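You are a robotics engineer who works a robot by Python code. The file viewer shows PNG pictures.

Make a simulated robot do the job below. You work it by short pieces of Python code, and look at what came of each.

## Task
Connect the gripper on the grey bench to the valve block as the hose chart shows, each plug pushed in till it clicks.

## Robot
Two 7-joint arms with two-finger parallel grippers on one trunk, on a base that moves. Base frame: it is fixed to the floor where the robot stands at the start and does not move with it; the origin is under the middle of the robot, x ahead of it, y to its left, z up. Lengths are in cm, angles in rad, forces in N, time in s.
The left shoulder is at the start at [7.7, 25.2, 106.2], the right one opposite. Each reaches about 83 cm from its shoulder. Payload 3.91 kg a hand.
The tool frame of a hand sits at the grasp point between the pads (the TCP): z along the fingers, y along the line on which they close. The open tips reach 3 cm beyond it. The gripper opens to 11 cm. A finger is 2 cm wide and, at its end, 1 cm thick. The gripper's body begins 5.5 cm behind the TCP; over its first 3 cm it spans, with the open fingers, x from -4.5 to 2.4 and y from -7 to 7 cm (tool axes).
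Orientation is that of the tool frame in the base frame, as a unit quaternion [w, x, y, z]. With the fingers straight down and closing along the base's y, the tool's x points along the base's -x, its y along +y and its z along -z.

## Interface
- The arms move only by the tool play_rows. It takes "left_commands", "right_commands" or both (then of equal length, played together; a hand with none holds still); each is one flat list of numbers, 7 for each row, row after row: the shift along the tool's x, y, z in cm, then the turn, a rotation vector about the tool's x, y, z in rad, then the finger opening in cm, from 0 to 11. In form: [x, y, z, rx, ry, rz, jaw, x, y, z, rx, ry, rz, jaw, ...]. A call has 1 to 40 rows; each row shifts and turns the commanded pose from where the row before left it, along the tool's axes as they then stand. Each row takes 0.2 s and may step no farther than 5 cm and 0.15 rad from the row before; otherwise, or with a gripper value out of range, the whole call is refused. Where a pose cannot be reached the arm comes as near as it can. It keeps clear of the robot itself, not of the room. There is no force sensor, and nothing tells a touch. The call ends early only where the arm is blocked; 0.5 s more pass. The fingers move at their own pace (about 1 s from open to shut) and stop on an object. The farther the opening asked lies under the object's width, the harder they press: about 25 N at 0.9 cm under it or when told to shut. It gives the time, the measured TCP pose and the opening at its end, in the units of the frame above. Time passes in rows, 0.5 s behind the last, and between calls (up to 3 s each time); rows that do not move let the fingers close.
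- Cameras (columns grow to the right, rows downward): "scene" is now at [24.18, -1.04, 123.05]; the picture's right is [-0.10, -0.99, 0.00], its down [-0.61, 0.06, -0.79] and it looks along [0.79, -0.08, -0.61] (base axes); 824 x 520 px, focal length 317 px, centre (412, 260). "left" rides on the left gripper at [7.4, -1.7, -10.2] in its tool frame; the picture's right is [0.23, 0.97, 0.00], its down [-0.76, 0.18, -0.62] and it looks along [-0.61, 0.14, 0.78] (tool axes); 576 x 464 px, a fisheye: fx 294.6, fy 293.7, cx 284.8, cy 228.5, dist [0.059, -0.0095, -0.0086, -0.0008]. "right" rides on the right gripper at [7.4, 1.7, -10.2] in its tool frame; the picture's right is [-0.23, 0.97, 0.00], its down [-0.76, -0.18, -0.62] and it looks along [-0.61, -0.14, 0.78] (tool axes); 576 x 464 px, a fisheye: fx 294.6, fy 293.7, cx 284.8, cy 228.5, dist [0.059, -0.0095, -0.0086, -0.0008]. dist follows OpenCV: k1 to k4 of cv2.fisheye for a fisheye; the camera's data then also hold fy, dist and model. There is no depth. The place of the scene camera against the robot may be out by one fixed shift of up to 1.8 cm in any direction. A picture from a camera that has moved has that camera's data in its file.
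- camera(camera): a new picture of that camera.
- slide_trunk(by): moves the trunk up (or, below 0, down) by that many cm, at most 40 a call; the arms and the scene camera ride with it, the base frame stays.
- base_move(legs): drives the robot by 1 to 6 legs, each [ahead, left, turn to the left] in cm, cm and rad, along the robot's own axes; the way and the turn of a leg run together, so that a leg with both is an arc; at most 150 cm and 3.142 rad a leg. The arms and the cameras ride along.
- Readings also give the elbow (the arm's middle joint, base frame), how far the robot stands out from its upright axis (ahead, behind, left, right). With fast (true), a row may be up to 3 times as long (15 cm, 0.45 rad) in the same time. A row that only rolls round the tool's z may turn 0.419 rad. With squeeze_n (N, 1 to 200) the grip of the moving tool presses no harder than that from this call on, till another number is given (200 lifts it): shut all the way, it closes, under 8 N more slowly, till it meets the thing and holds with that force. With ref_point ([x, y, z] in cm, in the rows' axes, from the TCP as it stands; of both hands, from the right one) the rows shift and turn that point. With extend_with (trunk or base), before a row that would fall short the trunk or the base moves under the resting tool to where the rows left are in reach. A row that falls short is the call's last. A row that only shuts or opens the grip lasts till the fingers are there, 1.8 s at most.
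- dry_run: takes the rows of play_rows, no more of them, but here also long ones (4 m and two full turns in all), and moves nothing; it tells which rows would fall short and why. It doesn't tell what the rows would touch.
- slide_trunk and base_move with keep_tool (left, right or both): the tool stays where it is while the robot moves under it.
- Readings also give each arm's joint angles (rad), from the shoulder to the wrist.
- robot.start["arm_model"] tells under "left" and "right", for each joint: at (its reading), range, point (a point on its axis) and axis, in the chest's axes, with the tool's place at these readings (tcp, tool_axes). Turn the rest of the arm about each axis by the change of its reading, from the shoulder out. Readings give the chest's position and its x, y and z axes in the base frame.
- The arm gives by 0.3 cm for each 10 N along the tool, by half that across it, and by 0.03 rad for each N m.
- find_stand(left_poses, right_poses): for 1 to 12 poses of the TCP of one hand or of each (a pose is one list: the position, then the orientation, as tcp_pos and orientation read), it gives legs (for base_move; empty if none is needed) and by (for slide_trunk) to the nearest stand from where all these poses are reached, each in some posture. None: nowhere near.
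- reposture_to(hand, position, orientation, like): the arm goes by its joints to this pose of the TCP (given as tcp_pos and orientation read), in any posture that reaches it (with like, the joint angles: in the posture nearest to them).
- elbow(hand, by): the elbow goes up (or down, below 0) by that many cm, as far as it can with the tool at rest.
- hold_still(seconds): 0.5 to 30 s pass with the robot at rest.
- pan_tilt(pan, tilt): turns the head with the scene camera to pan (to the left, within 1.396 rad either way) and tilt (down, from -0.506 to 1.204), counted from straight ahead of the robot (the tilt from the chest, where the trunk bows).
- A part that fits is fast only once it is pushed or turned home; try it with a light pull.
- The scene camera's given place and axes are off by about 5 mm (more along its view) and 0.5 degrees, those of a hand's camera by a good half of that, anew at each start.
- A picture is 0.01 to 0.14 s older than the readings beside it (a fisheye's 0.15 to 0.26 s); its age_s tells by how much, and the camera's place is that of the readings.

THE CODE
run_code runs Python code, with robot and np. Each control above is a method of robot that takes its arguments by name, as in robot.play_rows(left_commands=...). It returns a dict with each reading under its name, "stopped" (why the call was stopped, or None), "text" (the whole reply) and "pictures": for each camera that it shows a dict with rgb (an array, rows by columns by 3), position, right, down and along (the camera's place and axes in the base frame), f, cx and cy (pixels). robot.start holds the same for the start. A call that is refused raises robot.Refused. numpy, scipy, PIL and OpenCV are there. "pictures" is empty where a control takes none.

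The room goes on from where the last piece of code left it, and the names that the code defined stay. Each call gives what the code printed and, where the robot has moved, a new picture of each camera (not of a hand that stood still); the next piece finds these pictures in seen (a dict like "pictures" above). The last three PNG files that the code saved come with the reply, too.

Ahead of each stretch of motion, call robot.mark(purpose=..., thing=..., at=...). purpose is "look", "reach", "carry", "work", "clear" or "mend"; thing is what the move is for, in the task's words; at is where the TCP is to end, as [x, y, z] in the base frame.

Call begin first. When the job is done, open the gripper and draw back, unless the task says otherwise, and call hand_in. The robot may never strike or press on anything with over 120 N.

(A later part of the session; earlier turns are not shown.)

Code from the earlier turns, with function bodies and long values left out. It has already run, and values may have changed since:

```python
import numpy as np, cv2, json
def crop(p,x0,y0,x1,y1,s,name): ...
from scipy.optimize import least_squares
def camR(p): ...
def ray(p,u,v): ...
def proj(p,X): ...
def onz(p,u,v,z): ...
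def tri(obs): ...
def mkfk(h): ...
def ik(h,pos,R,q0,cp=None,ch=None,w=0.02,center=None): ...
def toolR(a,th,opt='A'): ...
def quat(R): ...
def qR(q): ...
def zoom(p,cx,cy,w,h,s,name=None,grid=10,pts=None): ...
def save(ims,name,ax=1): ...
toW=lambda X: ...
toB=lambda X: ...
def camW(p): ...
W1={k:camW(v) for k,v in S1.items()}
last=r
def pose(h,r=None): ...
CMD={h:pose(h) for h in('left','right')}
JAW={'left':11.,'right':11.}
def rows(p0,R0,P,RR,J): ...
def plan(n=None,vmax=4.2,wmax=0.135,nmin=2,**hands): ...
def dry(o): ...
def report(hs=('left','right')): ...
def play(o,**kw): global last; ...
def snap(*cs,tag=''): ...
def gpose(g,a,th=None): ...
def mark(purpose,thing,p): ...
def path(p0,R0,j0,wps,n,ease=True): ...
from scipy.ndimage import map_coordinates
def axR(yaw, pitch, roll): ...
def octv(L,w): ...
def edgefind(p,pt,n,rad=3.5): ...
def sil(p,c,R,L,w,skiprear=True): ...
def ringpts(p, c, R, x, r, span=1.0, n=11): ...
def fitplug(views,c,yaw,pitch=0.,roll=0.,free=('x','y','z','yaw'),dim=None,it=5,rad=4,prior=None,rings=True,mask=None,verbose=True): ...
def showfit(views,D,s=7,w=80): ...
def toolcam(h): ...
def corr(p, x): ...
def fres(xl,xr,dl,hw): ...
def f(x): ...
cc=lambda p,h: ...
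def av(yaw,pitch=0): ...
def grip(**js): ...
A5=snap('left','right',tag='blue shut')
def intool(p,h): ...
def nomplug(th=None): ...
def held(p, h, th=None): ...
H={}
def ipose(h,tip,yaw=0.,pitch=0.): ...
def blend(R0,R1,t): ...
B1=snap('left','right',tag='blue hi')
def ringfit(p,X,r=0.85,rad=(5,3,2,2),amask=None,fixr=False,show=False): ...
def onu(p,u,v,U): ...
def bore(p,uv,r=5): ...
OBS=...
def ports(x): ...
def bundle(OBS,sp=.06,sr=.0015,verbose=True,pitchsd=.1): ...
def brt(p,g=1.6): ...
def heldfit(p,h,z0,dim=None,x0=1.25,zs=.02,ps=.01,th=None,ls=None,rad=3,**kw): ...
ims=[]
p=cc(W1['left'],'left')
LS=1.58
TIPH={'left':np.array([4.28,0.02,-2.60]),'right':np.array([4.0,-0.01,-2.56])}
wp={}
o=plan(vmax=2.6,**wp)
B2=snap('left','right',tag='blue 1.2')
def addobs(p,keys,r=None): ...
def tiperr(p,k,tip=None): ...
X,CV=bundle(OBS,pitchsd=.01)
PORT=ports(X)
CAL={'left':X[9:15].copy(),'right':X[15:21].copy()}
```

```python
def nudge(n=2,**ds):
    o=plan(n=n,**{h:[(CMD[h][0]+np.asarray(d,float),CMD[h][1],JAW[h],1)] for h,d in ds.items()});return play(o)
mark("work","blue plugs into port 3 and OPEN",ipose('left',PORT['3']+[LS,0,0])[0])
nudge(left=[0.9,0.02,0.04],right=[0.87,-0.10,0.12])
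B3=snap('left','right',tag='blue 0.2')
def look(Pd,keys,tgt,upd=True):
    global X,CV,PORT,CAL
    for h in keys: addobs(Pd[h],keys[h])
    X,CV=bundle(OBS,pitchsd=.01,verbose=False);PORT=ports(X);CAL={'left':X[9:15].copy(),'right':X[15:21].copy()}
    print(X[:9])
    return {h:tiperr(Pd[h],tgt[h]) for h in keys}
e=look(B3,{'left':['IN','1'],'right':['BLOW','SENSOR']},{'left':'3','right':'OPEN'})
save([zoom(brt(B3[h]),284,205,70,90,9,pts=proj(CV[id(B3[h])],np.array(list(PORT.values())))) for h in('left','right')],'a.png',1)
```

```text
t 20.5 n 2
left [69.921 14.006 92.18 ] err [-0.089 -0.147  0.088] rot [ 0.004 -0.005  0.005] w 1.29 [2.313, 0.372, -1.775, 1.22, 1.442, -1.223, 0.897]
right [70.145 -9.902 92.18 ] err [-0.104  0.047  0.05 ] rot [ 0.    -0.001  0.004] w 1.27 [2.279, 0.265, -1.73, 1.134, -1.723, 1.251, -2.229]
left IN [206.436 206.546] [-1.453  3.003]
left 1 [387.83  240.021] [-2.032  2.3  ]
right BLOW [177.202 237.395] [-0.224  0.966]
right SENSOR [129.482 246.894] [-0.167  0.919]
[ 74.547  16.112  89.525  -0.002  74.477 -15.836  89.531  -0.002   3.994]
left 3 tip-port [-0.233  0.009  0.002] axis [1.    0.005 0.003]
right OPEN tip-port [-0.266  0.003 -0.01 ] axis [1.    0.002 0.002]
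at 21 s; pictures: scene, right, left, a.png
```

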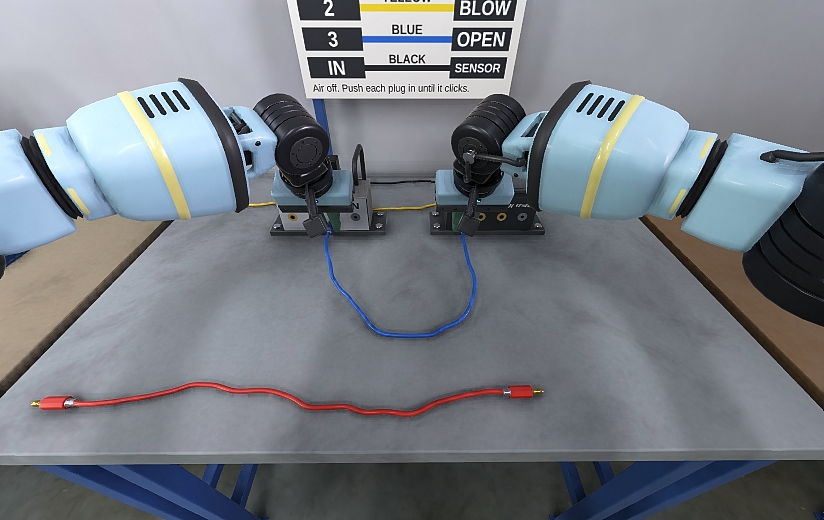

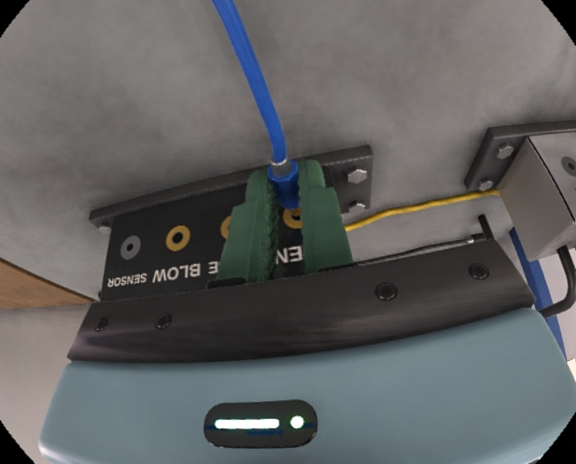

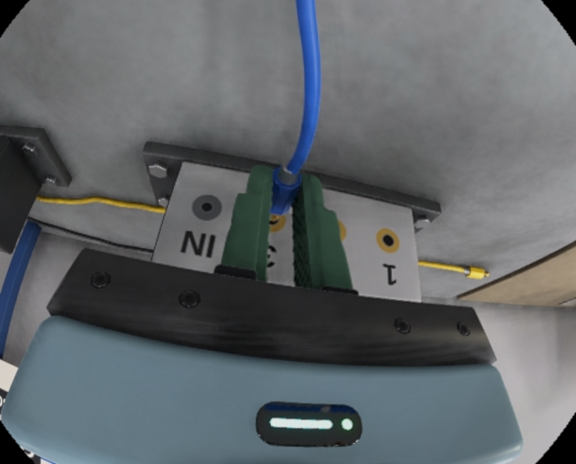

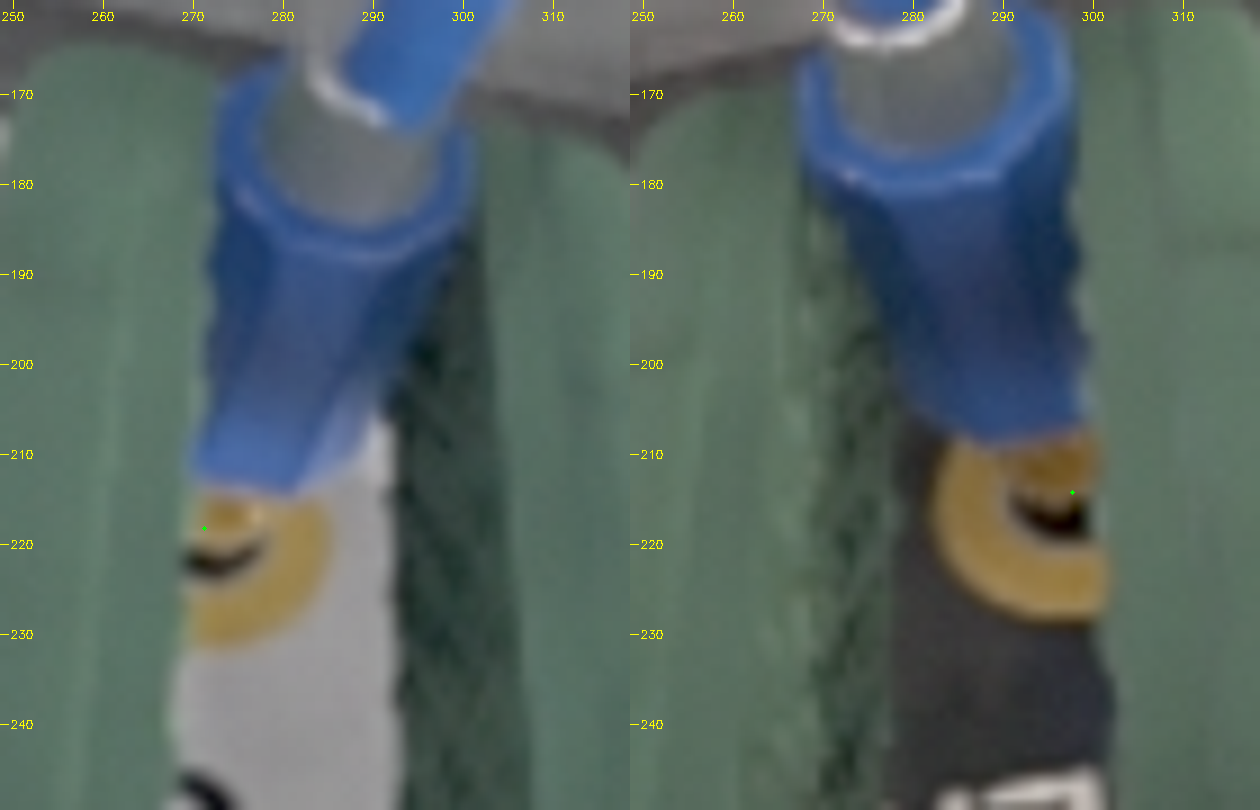

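```python
nudge(n=7,left=[2.2,0,0],right=[2.23,0,0])
B4=snap('left','right',tag='blue in')
def local(p,keys,k,tip=None,show=True):
    # pose of this view from the visible ports alone (ports fixed); gives tip-port
    h=p['cam'];q=cc(p,h);ob=[]
    for kk in keys:
        uv=proj(q,PORT[kk]);d=np.linalg.norm(PORT[kk]-q['position']);ob.append(bore(p,bore(p,uv,1.2*0.6*295/d),max(3.5,0.6*295/d)))
    f=lambda x:np.r_[((proj(corr(q,x),np.array([PORT[kk] for kk in keys]))-ob)/.2).ravel(),x[:3]/.08,x[3:]/.0015]
    s=least_squares(f,np.zeros(6));CV[id(p)]=corr(q,s.x);print('   shift',camR(q)@s.x[:3],'res',np.abs(s.fun[:-6]).max().round(1))
    return tiperr(p,k,tip)
ims=[]
for h,keys,k,z0 in(('left',['IN','1'],'3',-2.6),('right',['BLOW','SENSOR'],'OPEN',-2.55)):
    E=heldfit(B4[h],h,z0,ps=.05);local(B4[h],keys,k,E['tip'])
save([zoom(brt(B4[h]),284,195,70,90,9,pts=proj(CV[id(B4[h])],np.array(list(PORT.values())))) for h in('left','right')],'a.png',1)
```

```text
t 22.4 n 7
left [71.886 14.123 92.01 ] err [-0.323 -0.03  -0.082] rot [ 0.002  0.011 -0.001] w 1.29 [2.283, 0.312, -1.752, 1.066, 1.47, -1.227, 0.794]
right [72.033 -9.862 91.98 ] err [-0.446  0.087 -0.15 ] rot [-0.001  0.011  0.005] w 1.27 [2.26, 0.201, -1.716, 0.977, -1.695, 1.251, -2.332]
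{'x': 1.415, 'y': 0.019, 'z': -2.601, 'yaw': 0.0, 'pitch': 0.012, 'roll': 0.001} rms 0.43 49
   tip [ 4.31   0.019 -2.566] [272.17  217.446]
   shift [-0.174  0.013  0.07 ] res 0.9
left 3 tip-port [ 1.532  0.023 -0.06 ] axis [ 1.    -0.001 -0.01 ]
{'x': 1.088, 'y': 0.009, 'z': -2.552, 'yaw': -0.0, 'pitch': -0.012, 'roll': 0.0} rms 0.49 50
   tip [ 3.983  0.008 -2.587] [297.279 211.41 ]
   shift [0.014 0.856 1.   ] res 29.3
right OPEN tip-port [1.578 0.82  1.08 ] axis [ 1.     0.013 -0.008]
at 22 s; pictures: scene, right, left, a.png
```

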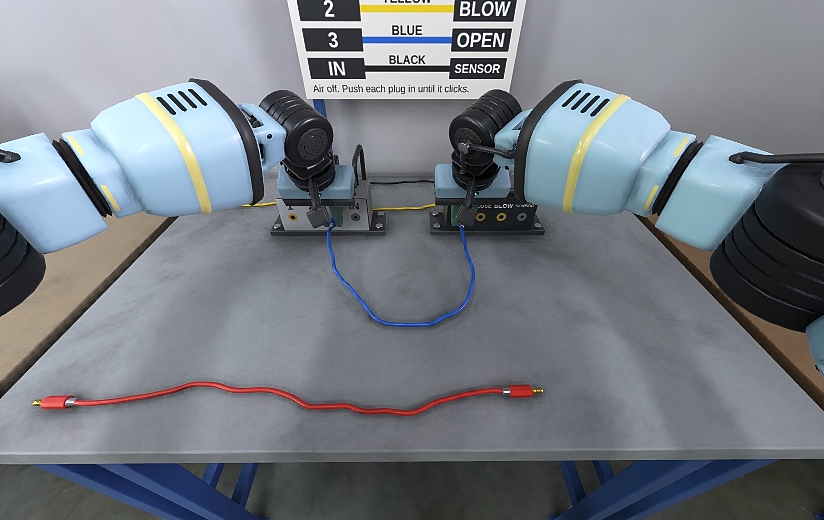

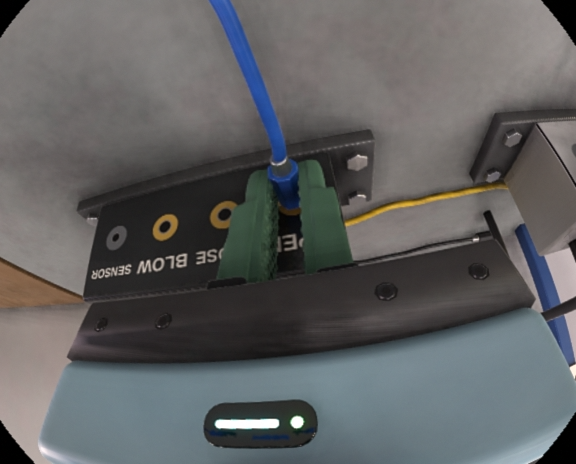

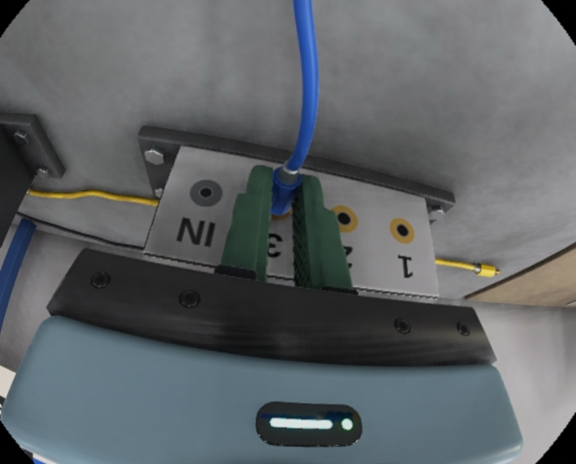

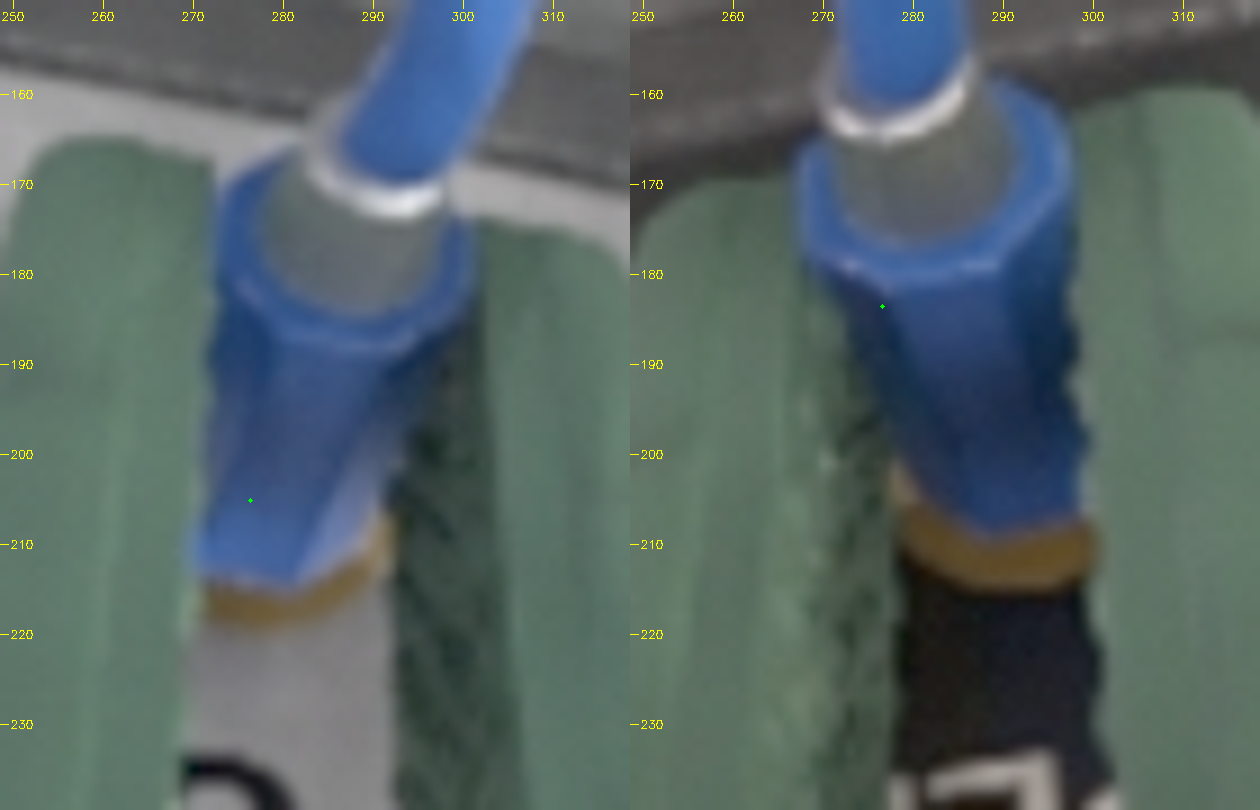

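```python
def portpx(p,q,k):
    F=ringfit(q,PORT[k],r=.9,rad=(5,3,2),fixr=False);d=np.linalg.norm(PORT[k]-q['position'])
    b=bore(p,F['uv'],max(3.5,(0.5 if k in('IN','SENSOR') else .58)*295/d));return b,F
def local(p,keys,k,tip=None):
    h=p['cam'];q=cc(p,h);ob=[]
    for kk in keys:
        b,F=portpx(p,q,kk);ob.append(b)
        if np.linalg.norm(b-F['uv'])>1.2 or F['rms']>.5:print('   !',kk,b,F['uv'],F['r'],F['rms'])
    f=lambda x:np.r_[((proj(corr(q,x),np.array([PORT[kk] for kk in keys]))-ob)/.2).ravel(),x[:3]/.08,x[3:]/.0015]
    s=least_squares(f,np.zeros(6));CV[id(p)]=corr(q,s.x);print('   shift',camR(q)@s.x[:3],'res',np.abs(s.fun[:-6]).max().round(1))
    return tiperr(p,k,tip)
ims=[]
for h,keys,k,z0 in(('left',['IN','1'],'3',-2.6),('right',['BLOW','SENSOR'],'OPEN',-2.55)):
    E=heldfit(B4[h],h,z0,ps=.05);local(B4[h],keys,k,E['tip'])
    c=CV[id(B4[h])];c['rgb']=B4[h]['rgb']
    for kk in keys:F=ringfit(c,PORT[kk],r=.9);print(kk,F['X']-PORT[kk],F['r'],F['rms'])
    t=np.linspace(0,2*np.pi,40)
    ims.append(zoom(brt(B4[h]),284,205,50,50,13,pts=proj(c,PORT[k]+.9*np.stack([0*t,np.cos(t),np.sin(t)],1))))
save(ims,'a.png')
```

```text
{'x': 1.415, 'y': 0.019, 'z': -2.601, 'yaw': 0.0, 'pitch': 0.012, 'roll': 0.001} rms 0.43 49
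   tip [ 4.31   0.019 -2.566] [272.17  217.446]
   shift [-0.174  0.013  0.07 ] res 0.9
left 3 tip-port [ 1.532  0.023 -0.06 ] axis [ 1.    -0.001 -0.01 ]
IN [0.    0.017 0.018] 0.8971768146127581 0.1093031246967253
1 [ 0.    -0.034  0.004] 0.8922175306820558 0.08712170280267878
{'x': 1.088, 'y': 0.009, 'z': -2.552, 'yaw': -0.0, 'pitch': -0.012, 'roll': 0.0} rms 0.49 50
   tip [ 3.983  0.008 -2.587] [297.279 211.41 ]
   shift [-0.142 -0.001 -0.061] res 0.9
right OPEN tip-port [ 1.357 -0.035 -0.086] axis [ 1.     0.002 -0.013]
BLOW [0.    0.002 0.021] 0.9016773744636434 0.10025205050111982
SENSOR [0.    0.063 0.019] 0.894849615428688 0.0749045909497059
at 22 s; pictures: a.png
```

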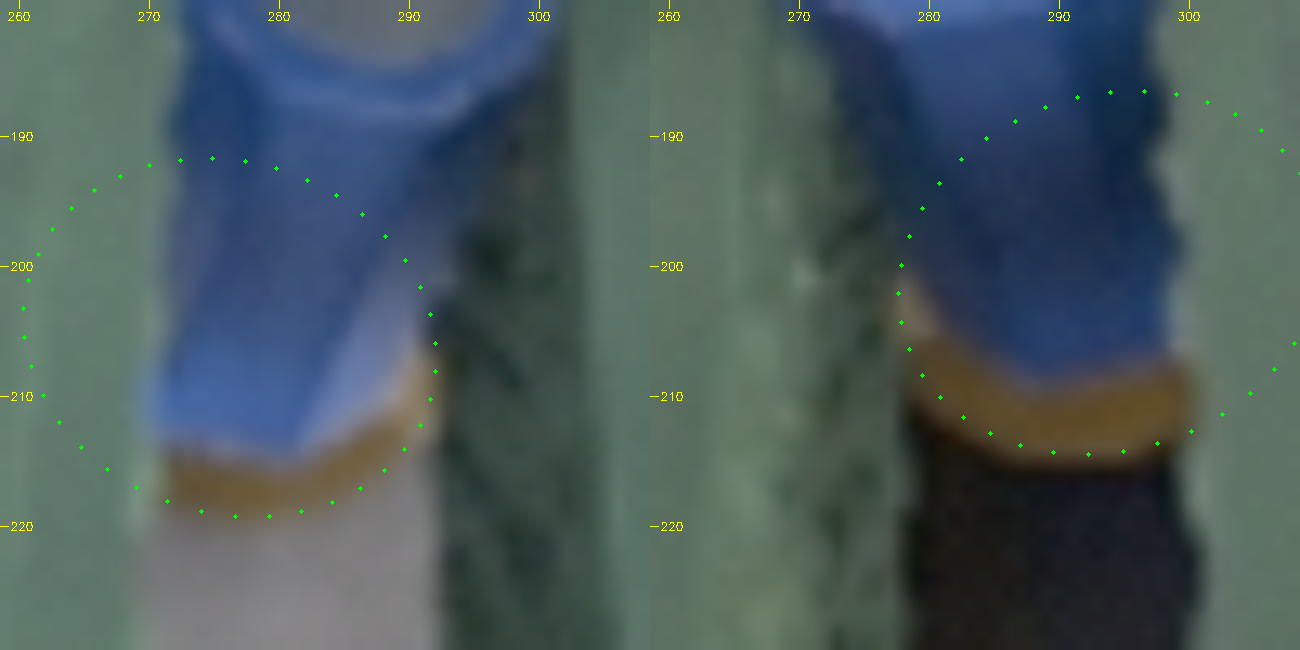

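```python
nudge(n=3,left=[0.4,0,0.0],right=[0.45,0,0.03])
B5=snap('left','right',tag='blue in2')
def seat(Pd,spec,dim=None,ls=None,name='a.png',**kw):
    ims=[];t=np.linspace(0,2*np.pi,40)
    for h,keys,k,z0 in spec:
        E=heldfit(Pd[h],h,z0,ps=.05,dim=dim,ls=ls,**kw);local(Pd[h],keys,k,E['tip']);c=CV[id(Pd[h])]
        ims.append(zoom(brt(Pd[h]),284,196,56,70,11,pts=proj(c,PORT[k]+.9*np.stack([0*t,np.cos(t),np.sin(t)],1))))
    save(ims,name)
SP=(('left',['IN','1'],'3',-2.6),('right',['BLOW','SENSOR'],'OPEN',-2.55))
seat(B5,SP)
```

```text
t 23.2 n 3
left [72.004 13.994 91.99 ] err [-0.606 -0.16  -0.102] rot [0.003 0.014 0.001] w 1.29 [2.279, 0.302, -1.751, 1.044, 1.473, -1.23, 0.782]
right [72.179 -9.925 92.   ] err [-0.751  0.024 -0.16 ] rot [-0.004  0.021  0.002] w 1.27 [2.257, 0.183, -1.712, 0.935, -1.684, 1.26, -2.354]
{'x': 1.408, 'y': 0.019, 'z': -2.601, 'yaw': 0.001, 'pitch': 0.003, 'roll': 0.001} rms 0.42 48
   tip [ 4.303  0.021 -2.593] [272.265 217.015]
   shift [-0.073  0.061 -0.004] res 0.4
left 3 tip-port [ 1.775  0.023 -0.107] axis [ 1.     0.001 -0.013]
{'x': 1.392, 'y': -0.009, 'z': -2.549, 'yaw': -0.001, 'pitch': 0.004, 'roll': -0.002} rms 0.8 47
   tip [ 4.287 -0.013 -2.539] [297.915 214.695]
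   shift [0.076 0.014 0.048] res 0.4
right OPEN tip-port [ 1.914  0.028 -0.033] axis [ 1.    -0.    -0.021]
at 23 s; pictures: scene, a.png
```

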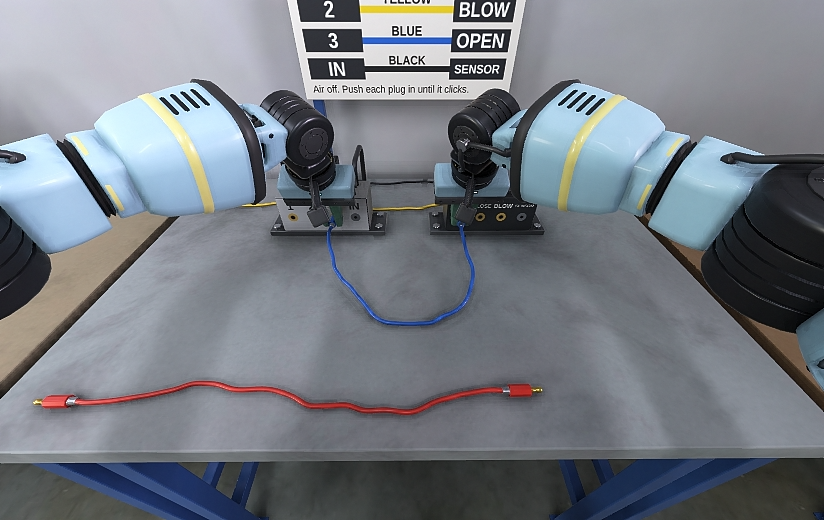

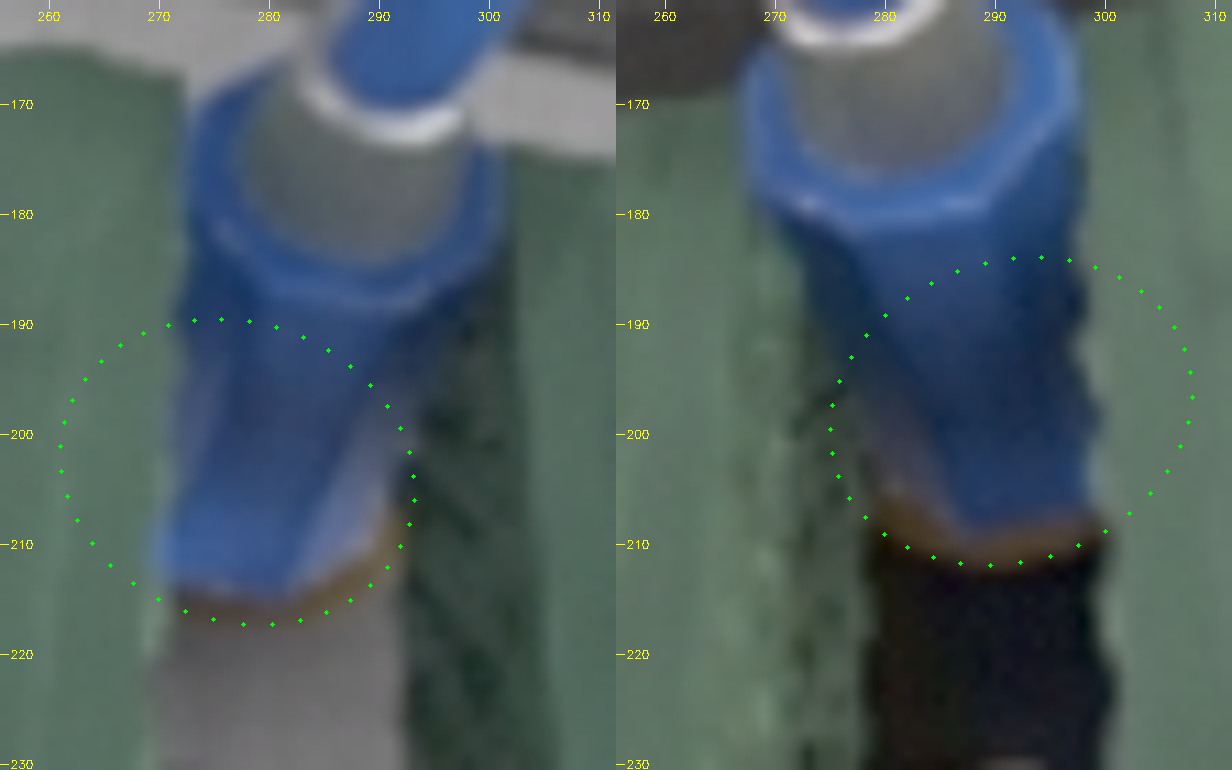

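```python
mark("work","light pull on the blue plugs",CMD['left'][0]-[.85,0,0])
nudge(n=3,left=[-0.85,0,0.0],right=[-0.92,0,-0.02])
B6=snap('left','right',tag='blue pull')
seat(B6,SP,rad=1.5)
```

```text
t 24.1 n 3
left [71.878 14.061 92.02 ] err [ 0.119 -0.093 -0.072] rot [ 0.    -0.009 -0.002] w 1.29 [2.299, 0.328, -1.78, 1.107, 1.468, -1.199, 0.824]
right [72.128 -9.925 91.95 ] err [ 0.118  0.024 -0.19 ] rot [0.    0.003 0.003] w 1.27 [2.264, 0.208, -1.717, 0.997, -1.705, 1.248, -2.313]
{'x': 1.403, 'y': 0.016, 'z': -2.602, 'yaw': 0.001, 'pitch': 0.003, 'roll': 0.001} rms 0.37 47
   tip [ 4.298  0.018 -2.591] [272.234 216.982]
   shift [0.028 0.075 0.047] res 1.0
left 3 tip-port [ 1.757  0.019 -0.067] axis [ 1.    -0.001  0.007]
{'x': 1.4, 'y': -0.028, 'z': -2.549, 'yaw': 0.0, 'pitch': 0.003, 'roll': -0.002} rms 0.81 48
   tip [ 4.295 -0.028 -2.54 ] [297.685 214.787]
   shift [0.076 0.024 0.094] res 0.2
right OPEN tip-port [ 1.928 -0.002  0.012] axis [ 1.    -0.001 -0.002]
at 24 s; pictures: scene, a.png
```

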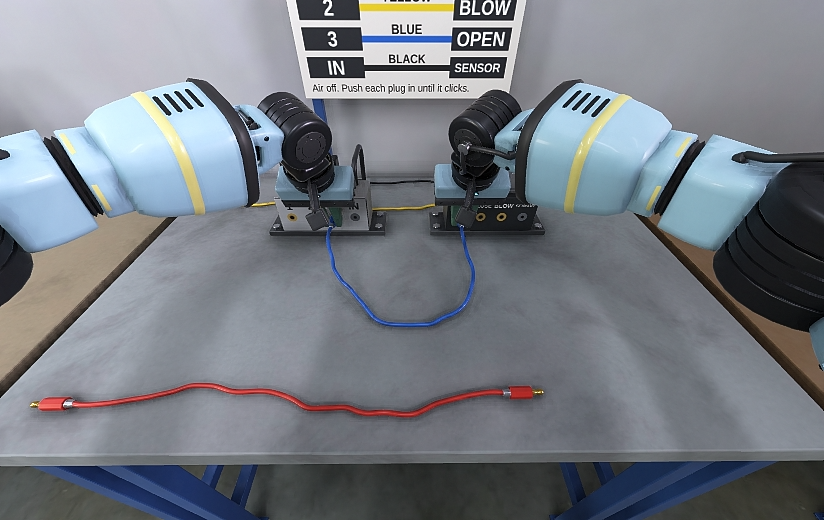

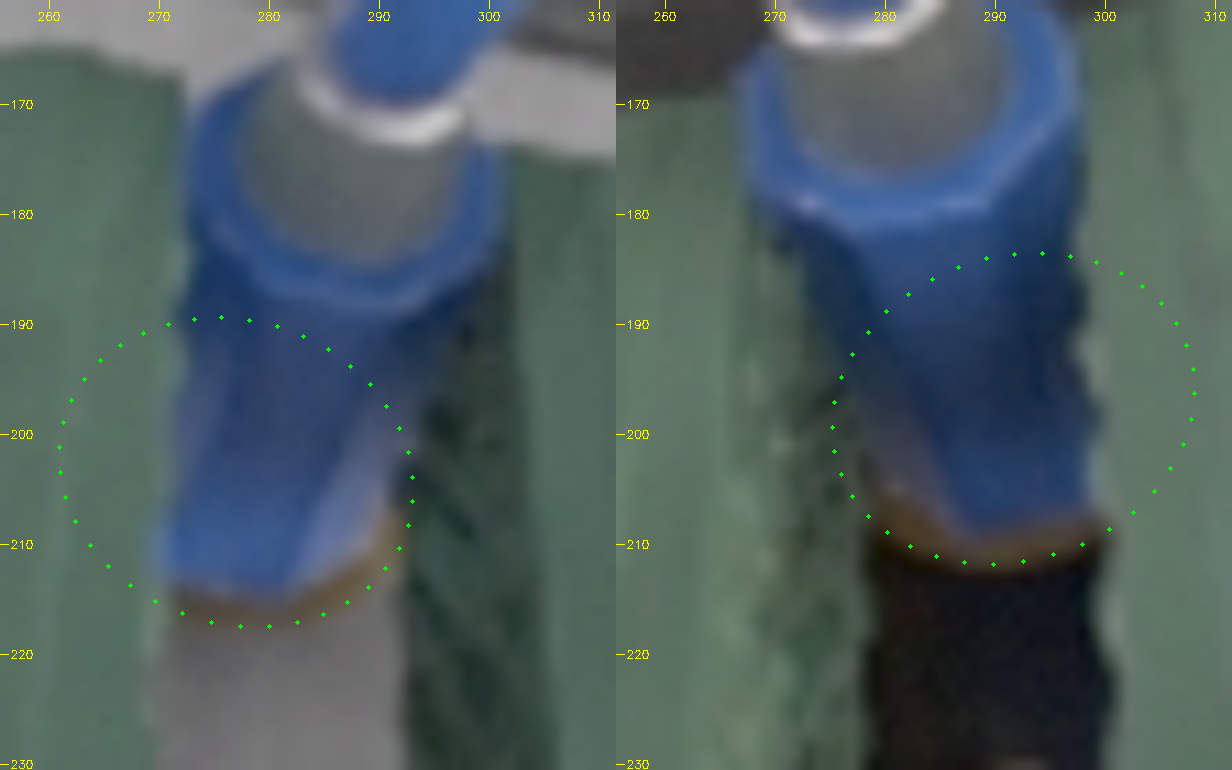

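```python
ZP=85.68
p=cc(W1['left'],'left');E=fitplug([p],onz(p,480.3,146,ZP),np.pi/2,free=('x','y','yaw'),rings=False,rad=2.5);RL=E
p=cc(W1['right'],'right');E=fitplug([p],onz(p,328.5,184.8,ZP),-np.pi/2,free=('x','y','yaw'),rings=False,rad=2.5);RR_=E
def grasp(E,back=.15): return gpose(E['c']-back*av(E['yaw']),av(E['yaw']))
wp={}
for h,E in(('left',RL),('right',RR_)):
    p0,R0=CMD[h];p1,R1=grasp(E)
    wp[h]=[(p0+[-1.5,0,4.0],R0,3.0,.2),(p0*.5+p1*.5+[0,0,8],blend(R0,R1,.55),3.6,.5),(p1+[0,0,3.2],R1,3.6,.5)]
o=plan(**wp);dry(o)
```

```text
{'x': 41.061, 'y': 41.41, 'yaw': 1.586} rms 0.37 36
{'x': 41.887, 'y': -13.532, 'yaw': -1.555} rms 0.44 40
20 rows: every row is in reach
at 24 s; pictures: scene
```

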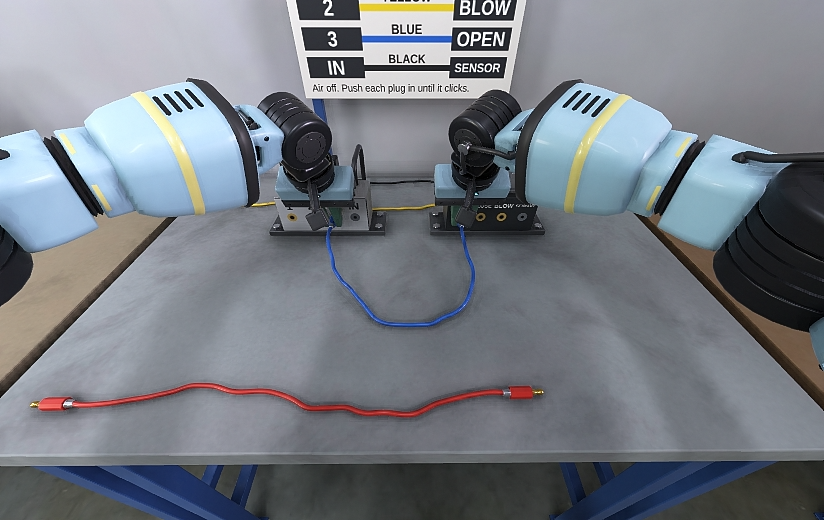

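```python
mark("clear","blue plugs",CMD['left'][0]+[-1.5,0,4])
grip(left=2.8,right=2.8)
o=plan(**wp)
mark("reach","red hose plugs",grasp(RL)[0])
play(o)
```

```text
t 24.8 n 1
left [71.608 14.037 92.11 ] err [-0.152 -0.116  0.018] rot [ 0.001 -0.001 -0.001] w 2.77 [2.299, 0.326, -1.777, 1.103, 1.475, -1.208, 0.82]
right [71.979 -9.74  92.1  ] err [-0.031  0.209 -0.04 ] rot [-0.002  0.001  0.002] w 2.78 [2.265, 0.206, -1.717, 0.998, -1.705, 1.25, -2.311]
t 29.2 n 20
left [41.183 40.076 91.31 ] err [ 0.102 -0.043 -0.127] rot [-0.    -0.003 -0.003] w 3.59 [2.546, 1.218, -1.962, 2.192, 1.436, -1.833, 2.505]
right [ 41.713 -12.293  91.33 ] err [-0.154 -0.053 -0.107] rot [-0.002  0.     0.   ] w 3.58 [2.477, 0.354, -1.861, 1.984, -1.349, 1.719, -0.037]
at 29 s; pictures: scene, right, left
```

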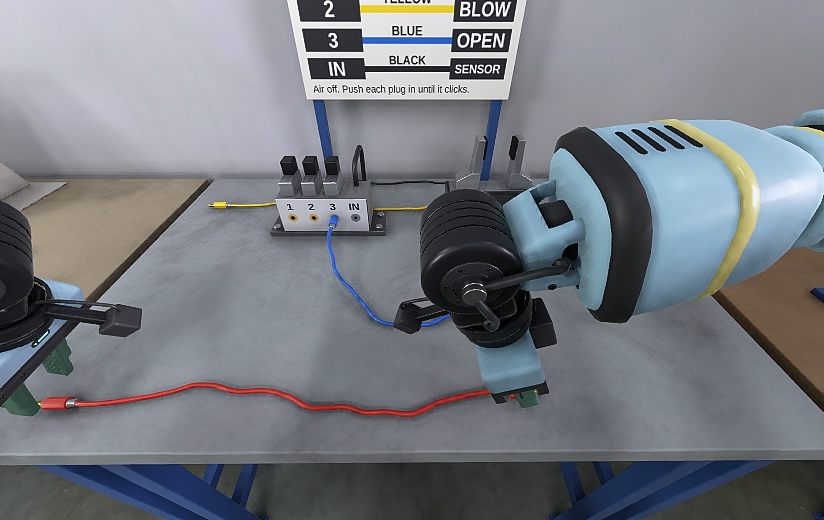

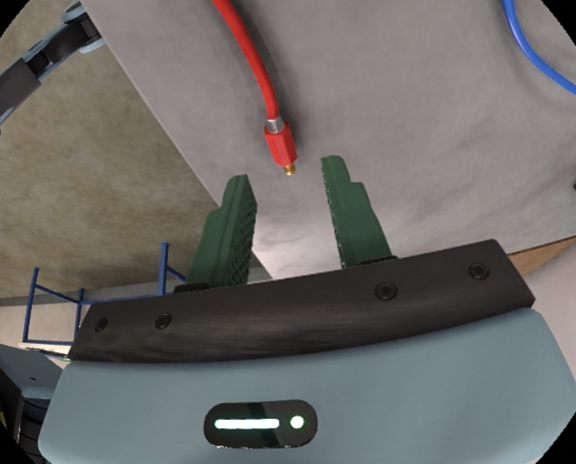

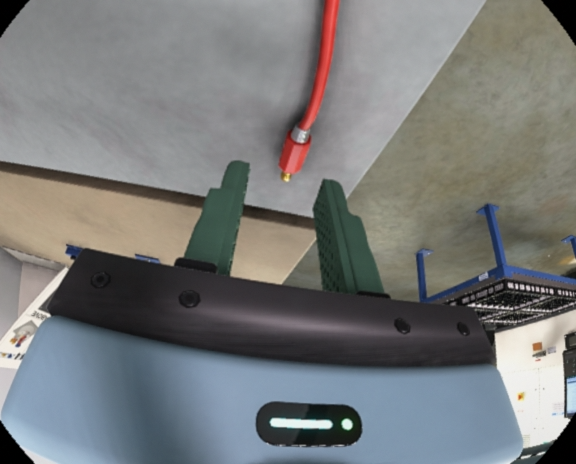

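```python
C1=snap('left','right',tag='red3')
def lying(Pd,Es,dim=None,zp=None,rad=5):
    out={};ims=[]
    for h,E0 in Es.items():
        p=cc(Pd[h],h);c=E0['c'].copy();c[2]=zp or ZP
        E=fitplug([p],c,E0['yaw'],free=('x','y'),it=4,rad=rad,dim=dim,verbose=False)
        E=fitplug([p],E['c'],E0['yaw'],free=('x','y','yaw'),it=4,rad=2.5,dim=dim);out[h]=E
        fitplug([p],E['c'],E['yaw'],free=('x','y','z','yaw'),it=3,rad=2,dim=dim)
        ims.append(showfit([p],E,8,80))
    save(ims,'a.png');return out
G=lying(C1,{'left':RL,'right':RR_})
```

```text
{'x': 40.716, 'y': 41.841, 'yaw': 1.6} rms 0.49 78
{'x': 40.648, 'y': 42.225, 'z': 85.315, 'yaw': 1.591} rms 0.32 76
{'x': 41.51, 'y': -13.528, 'yaw': -1.565} rms 0.47 80
{'x': 41.465, 'y': -13.882, 'z': 85.316, 'yaw': -1.558} rms 0.27 80
at 29 s; pictures: a.png
```

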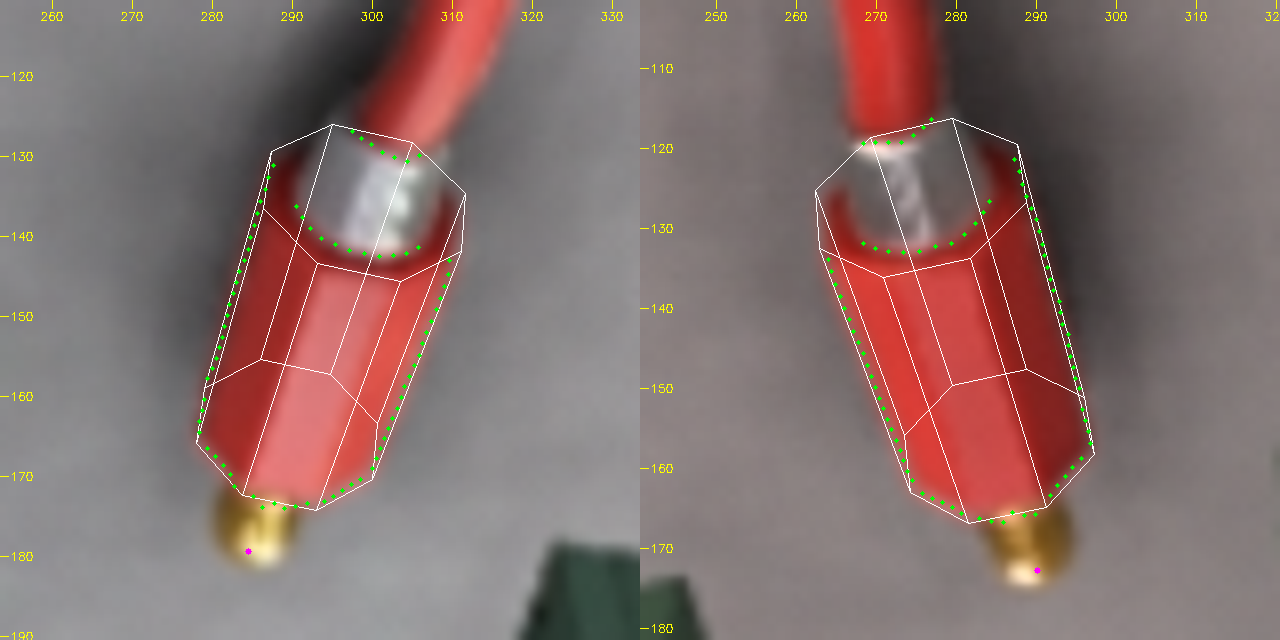

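```python
print(last['robot x, y, heading'],last['chest position'])
ZG=85.62
def gr(E,back=.15,dz=0):
    c=E['c'].copy();c[2]=ZG+dz;return gpose(c+0.05*av(E['yaw'])-back*av(E['yaw']),av(E['yaw']))
play(plan(n=3,**{h:[(*gr(G[h]),2.8,1)] for h in G}))
grip(left=0,right=0)
C2=snap('left','right',tag='red shut');ims=[]
Z0={h:85.66-pose(h)[0][2] for h in G};print(Z0)
for h in G:
    H[h]=heldfit(C2[h],h,Z0[h]);ims.append(H[h]['im'])
save(ims,'a.png')
```

```text
[23.11, 14.77, -0.198] [29.16, 13.36, 107.32]
t 30.3 n 3
left [40.602 40.582 88.19 ] err [-0.15  -0.018  0.013] rot [0.003 0.001 0.002] w 2.79 [2.517, 1.232, -2.03, 2.201, 1.377, -1.77, 2.534]
right [ 41.393 -12.276  88.11 ] err [-0.109  0.011 -0.067] rot [-0.003 -0.     0.001] w 2.84 [2.423, 0.344, -1.897, 1.991, -1.405, 1.682, -0.003]
t 30.8 n 1
left [40.62  40.596 88.17 ] err [-0.132 -0.005 -0.007] rot [0.003 0.001 0.002] w 1.29 [2.515, 1.232, -2.03, 2.201, 1.375, -1.768, 2.534]
right [ 41.382 -12.268  88.12 ] err [-0.121  0.019 -0.057] rot [-0.002  0.001 -0.001] w 1.32 [2.423, 0.344, -1.897, 1.991, -1.407, 1.682, -0.003]
{'left': np.float64(-2.509999999999991), 'right': np.float64(-2.4599999999999937)}
{'x': 1.025, 'y': 0.018, 'z': -2.511, 'yaw': -0.0, 'pitch': 0.001, 'roll': -0.001} rms 0.47 51
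   tip [ 3.92   0.017 -2.508] [273.141 215.169]
{'x': 1.344, 'y': 0.015, 'z': -2.46, 'yaw': -0.0, 'pitch': 0.001, 'roll': 0.001} rms 0.49 51
   tip [ 4.239  0.015 -2.456] [298.399 215.418]
at 31 s; pictures: scene, right, left, a.png
```

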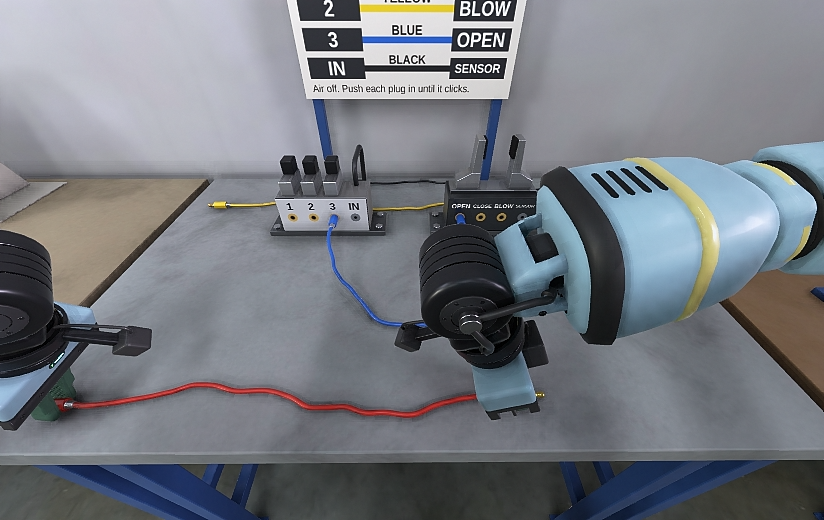

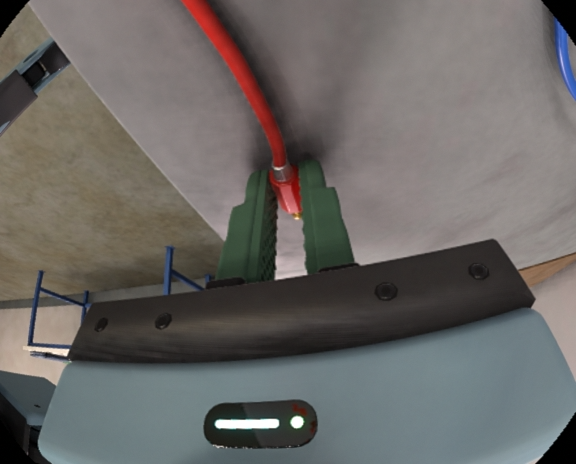

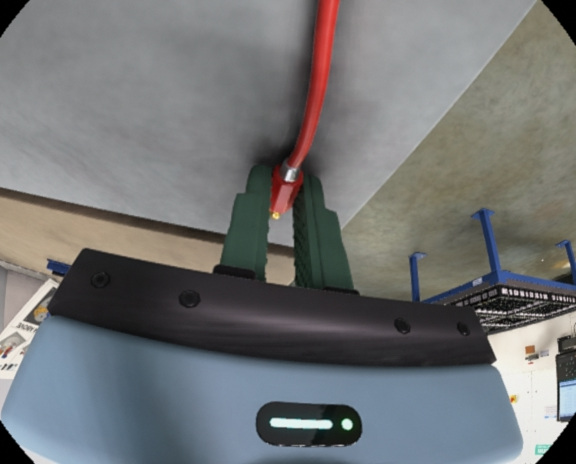

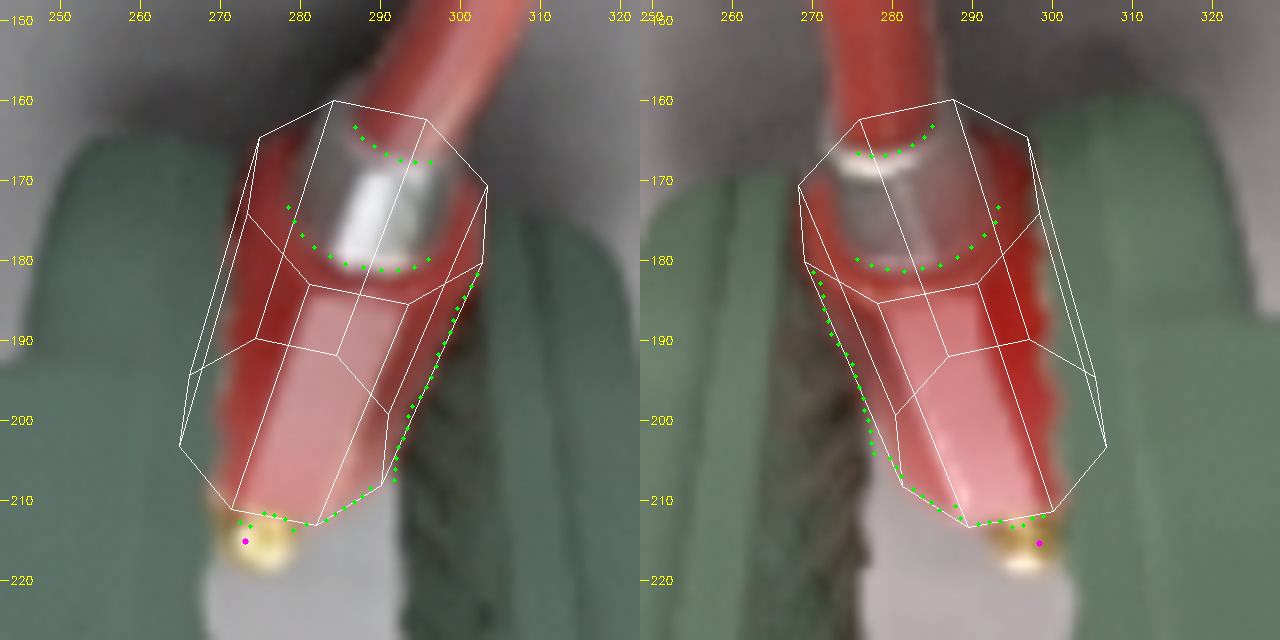

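```python
Z0={'left':-2.47,'right':-2.46}
for h in G: TIPH[h]=heldfit(C2[h],h,Z0[h])['tip']
wp={}
for h,k,sg in(('left','1',1),('right','CLOSE',-1)):
    p0,R0=CMD[h];pa,R1=ipose(h,PORT[k]+[-4.0,0,2.5]);pb,_=ipose(h,PORT[k]+[-1.3,0,0])
    pm=p0*.42+pb*.58;pm[2]=p0[2]+17
    wp[h]=[(p0+[0.8,-sg*0.8,5],blend(R0,R1,.08),0,.2),(pm,blend(R0,R1,.68),0,.55),(pa,R1,0,.45),(pb,R1,0,.2)]
o=plan(**wp);dry(o)
P_={h:path(*CMD[h],0,wp[h],len(o[h]))[0] for h in wp};print(np.linalg.norm(P_['left']-P_['right'],axis=1))
```

```text
{'x': 0.968, 'y': 0.007, 'z': -2.471, 'yaw': -0.0, 'pitch': -0.0, 'roll': -0.001} rms 0.48 51
   tip [ 3.863  0.006 -2.472] [273.056 215.2  ]
{'x': 1.344, 'y': 0.015, 'z': -2.46, 'yaw': -0.0, 'pitch': 0.001, 'roll': 0.001} rms 0.49 51
   tip [ 4.239  0.015 -2.456] [298.399 215.418]
24 rows: every row is in reach
[52.683 52.375 51.981 51.556 51.178 50.651 49.89  48.914 47.762 46.492 45.172 43.879 42.664 41.262 39.752 38.327 37.151 36.344 35.976 35.955 35.955 35.955
 35.955 35.955]
at 31 s; pictures: scene
```

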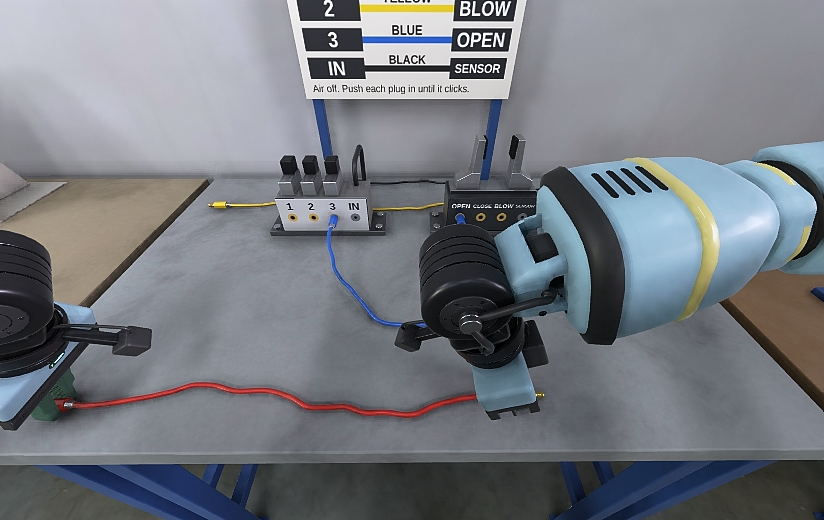

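```python
mark("carry","red hose to port 1 and CLOSE",ipose('left',PORT['1'])[0])
play(o)
```

```text
t 36.0 n 24
left [69.428 21.943 92.13 ] err [ 0.03  -0.154  0.133] rot [ 0.006  0.001 -0.003] w 1.3 [2.328, 0.555, -1.799, 1.309, 1.464, -1.19, 0.794]
right [ 69.014 -13.942  91.81 ] err [ 0.071 -0.088 -0.177] rot [-0.003  0.003 -0.   ] w 1.31 [2.288, 0.389, -1.738, 1.267, -1.735, 1.248, -2.217]
at 36 s; pictures: scene, right, left
```

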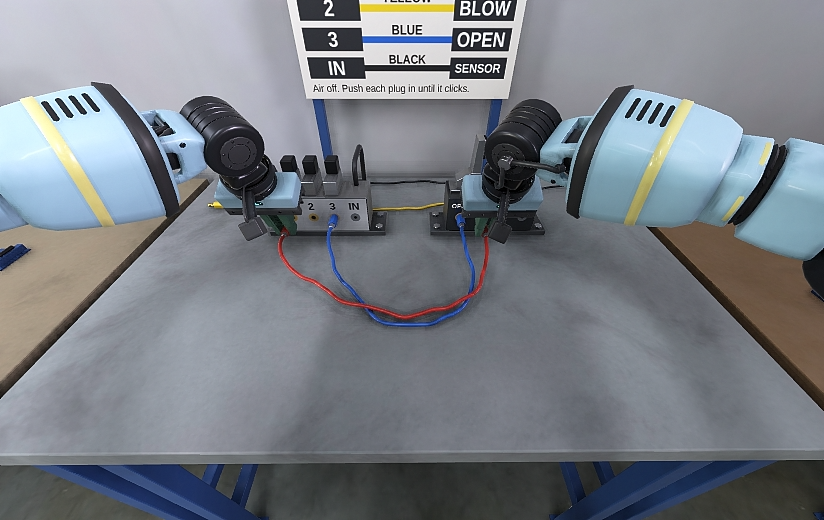

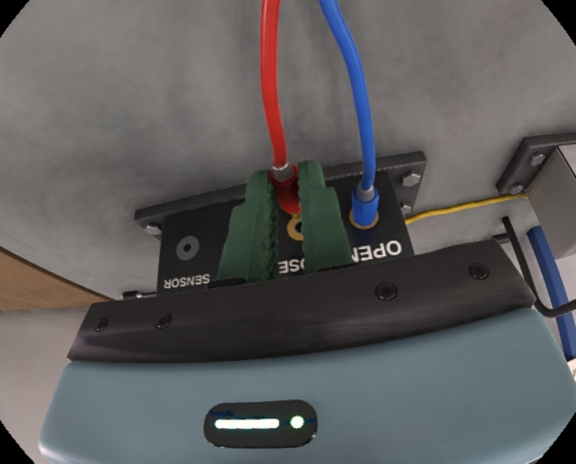

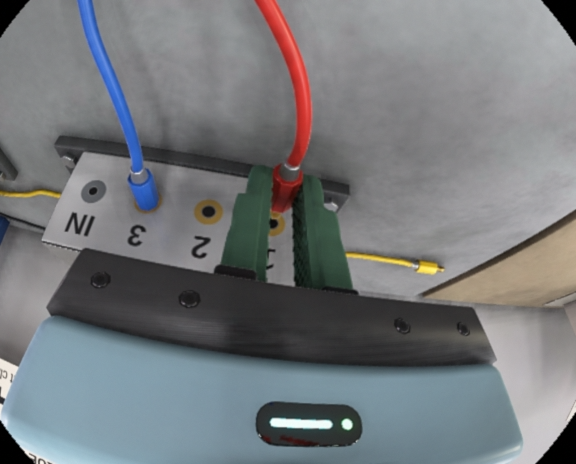

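```python
C3=snap('left','right',tag='red 1.3')
def rgbat(p,uv):
    im=p.setdefault('f32',p['rgb'].astype(np.float32));return np.array([map_coordinates(im[...,c],[[uv[1]],[uv[0]]],order=1,mode='nearest')[0] for c in range(3)])
def isbrass(c): return c[0]>c[2]*1.35 and c[0]>=c[1]*1.03 and c[1]>c[0]*.62 and c[0]>45
def neutral(c): return (c.max()-c.min())<max(0.16*c.mean(),11) and not(c[1]>c[0]+5 and c[1]>c[2]+3)
def local2(p,keys,k,tip=None,sp=.12,full=(),name=None):
    h=p['cam'];q=cc(p,h);q['f32']=p['rgb'].astype(np.float32);x=np.zeros(6)
    circ=lambda kk,t,r:PORT[kk]+r*np.array([0,np.cos(t),np.sin(t)])
    for it,rd in enumerate((5,4,3,2,2)):
        c=corr(q,x);ob=[]
        for kk in keys:
            for t in np.linspace(0,2*np.pi,48,endpoint=False):
                u=proj(c,circ(kk,t,.9));d=proj(c,circ(kk,t+.02,.9))-u;n=np.array([d[1],-d[0]]);n/=np.linalg.norm(n)
                if n@(u-proj(c,PORT[kk]))<0:n=-n
                if not(6<u[0]<570 and 6<u[1]<458):continue
                e,g=edgefind(q,u,n,rd)
                ci,co=rgbat(q,e-2*n),rgbat(q,e+2.5*n)
                ok=(neutral(ci) and neutral(co) and g>2) if kk in('IN','SENSOR') else (isbrass(ci) and neutral(co))
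                if ok:ob.append((circ(kk,t,.897)+[0,0,-0.0],n,e,kk))
        A_=np.array([o_[0] for o_ in ob]);N=np.array([o_[1] for o_ in ob]);E=np.array([o_[2] for o_ in ob])
        f=lambda x:np.r_[((proj(corr(q,x),A_+[.035,0,0])-E)*N).sum(1)/.4,x[:3]/sp,x[3:]/.0015]
        s=least_squares(f,x,loss='soft_l1',f_scale=1.);x=s.x
    CV[id(p)]=corr(q,x);print('   shift',camR(q)@x[:3],'rms',(.4*np.sqrt(np.mean(s.fun[:-6]**2))).round(2),{kk:sum(o_[3]==kk for o_ in ob) for kk in keys})
    p['E']=E
    return tiperr(p,k,tip)
def align(Pd,spec,dim=None,ls=None,fit=True,w=260,s=5,**kw):
    out={};ims=[]
    for h,keys,k in spec:
        if fit:
            H[h]=heldfit(Pd[h],h,Z0[h],x0=H[h]['x'],dim=dim,ls=ls,rad=2,**kw);TIPH[h]=H[h]['tip']
        out[h]=local2(Pd[h],keys,k)
        ims.append(zoom(brt(Pd[h]),270 if h=='left' else 290,210,w,110,s,grid=20,pts=np.r_[Pd[h]['E'],[proj(CV[id(Pd[h])],PORT[k])]]))
    save(ims,'a.png',0);return out
SP=(('left',['1','2','3','IN'],'1'),('right',['OPEN','CLOSE','SENSOR'],'CLOSE'))
e=align(C3,SP,w=300)
```

```text
{'x': 0.907, 'y': -0.023, 'z': -2.473, 'yaw': 0.001, 'pitch': -0.017, 'roll': 0.002} rms 0.42 51
   tip [ 3.801 -0.021 -2.522] [272.887 213.889]
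   shift [-0.157  0.044  0.17 ] rms 0.14 {'1': 19, '2': 48, '3': 8, 'IN': 48}
left 1 tip-port [-1.391 -0.082  0.177] axis [ 1.    -0.001 -0.002]
{'x': 1.354, 'y': 0.008, 'z': -2.462, 'yaw': -0.002, 'pitch': 0.001, 'roll': -0.001} rms 0.49 51
   tip [ 4.249  0.003 -2.459] [298.212 215.49 ]
   shift [-0.062  0.059  0.127] rms 0.19 {'OPEN': 16, 'CLOSE': 19, 'SENSOR': 48}
right CLOSE tip-port [-1.396  0.09  -0.023] axis [ 1.    -0.003 -0.002]
at 36 s; pictures: a.png
```

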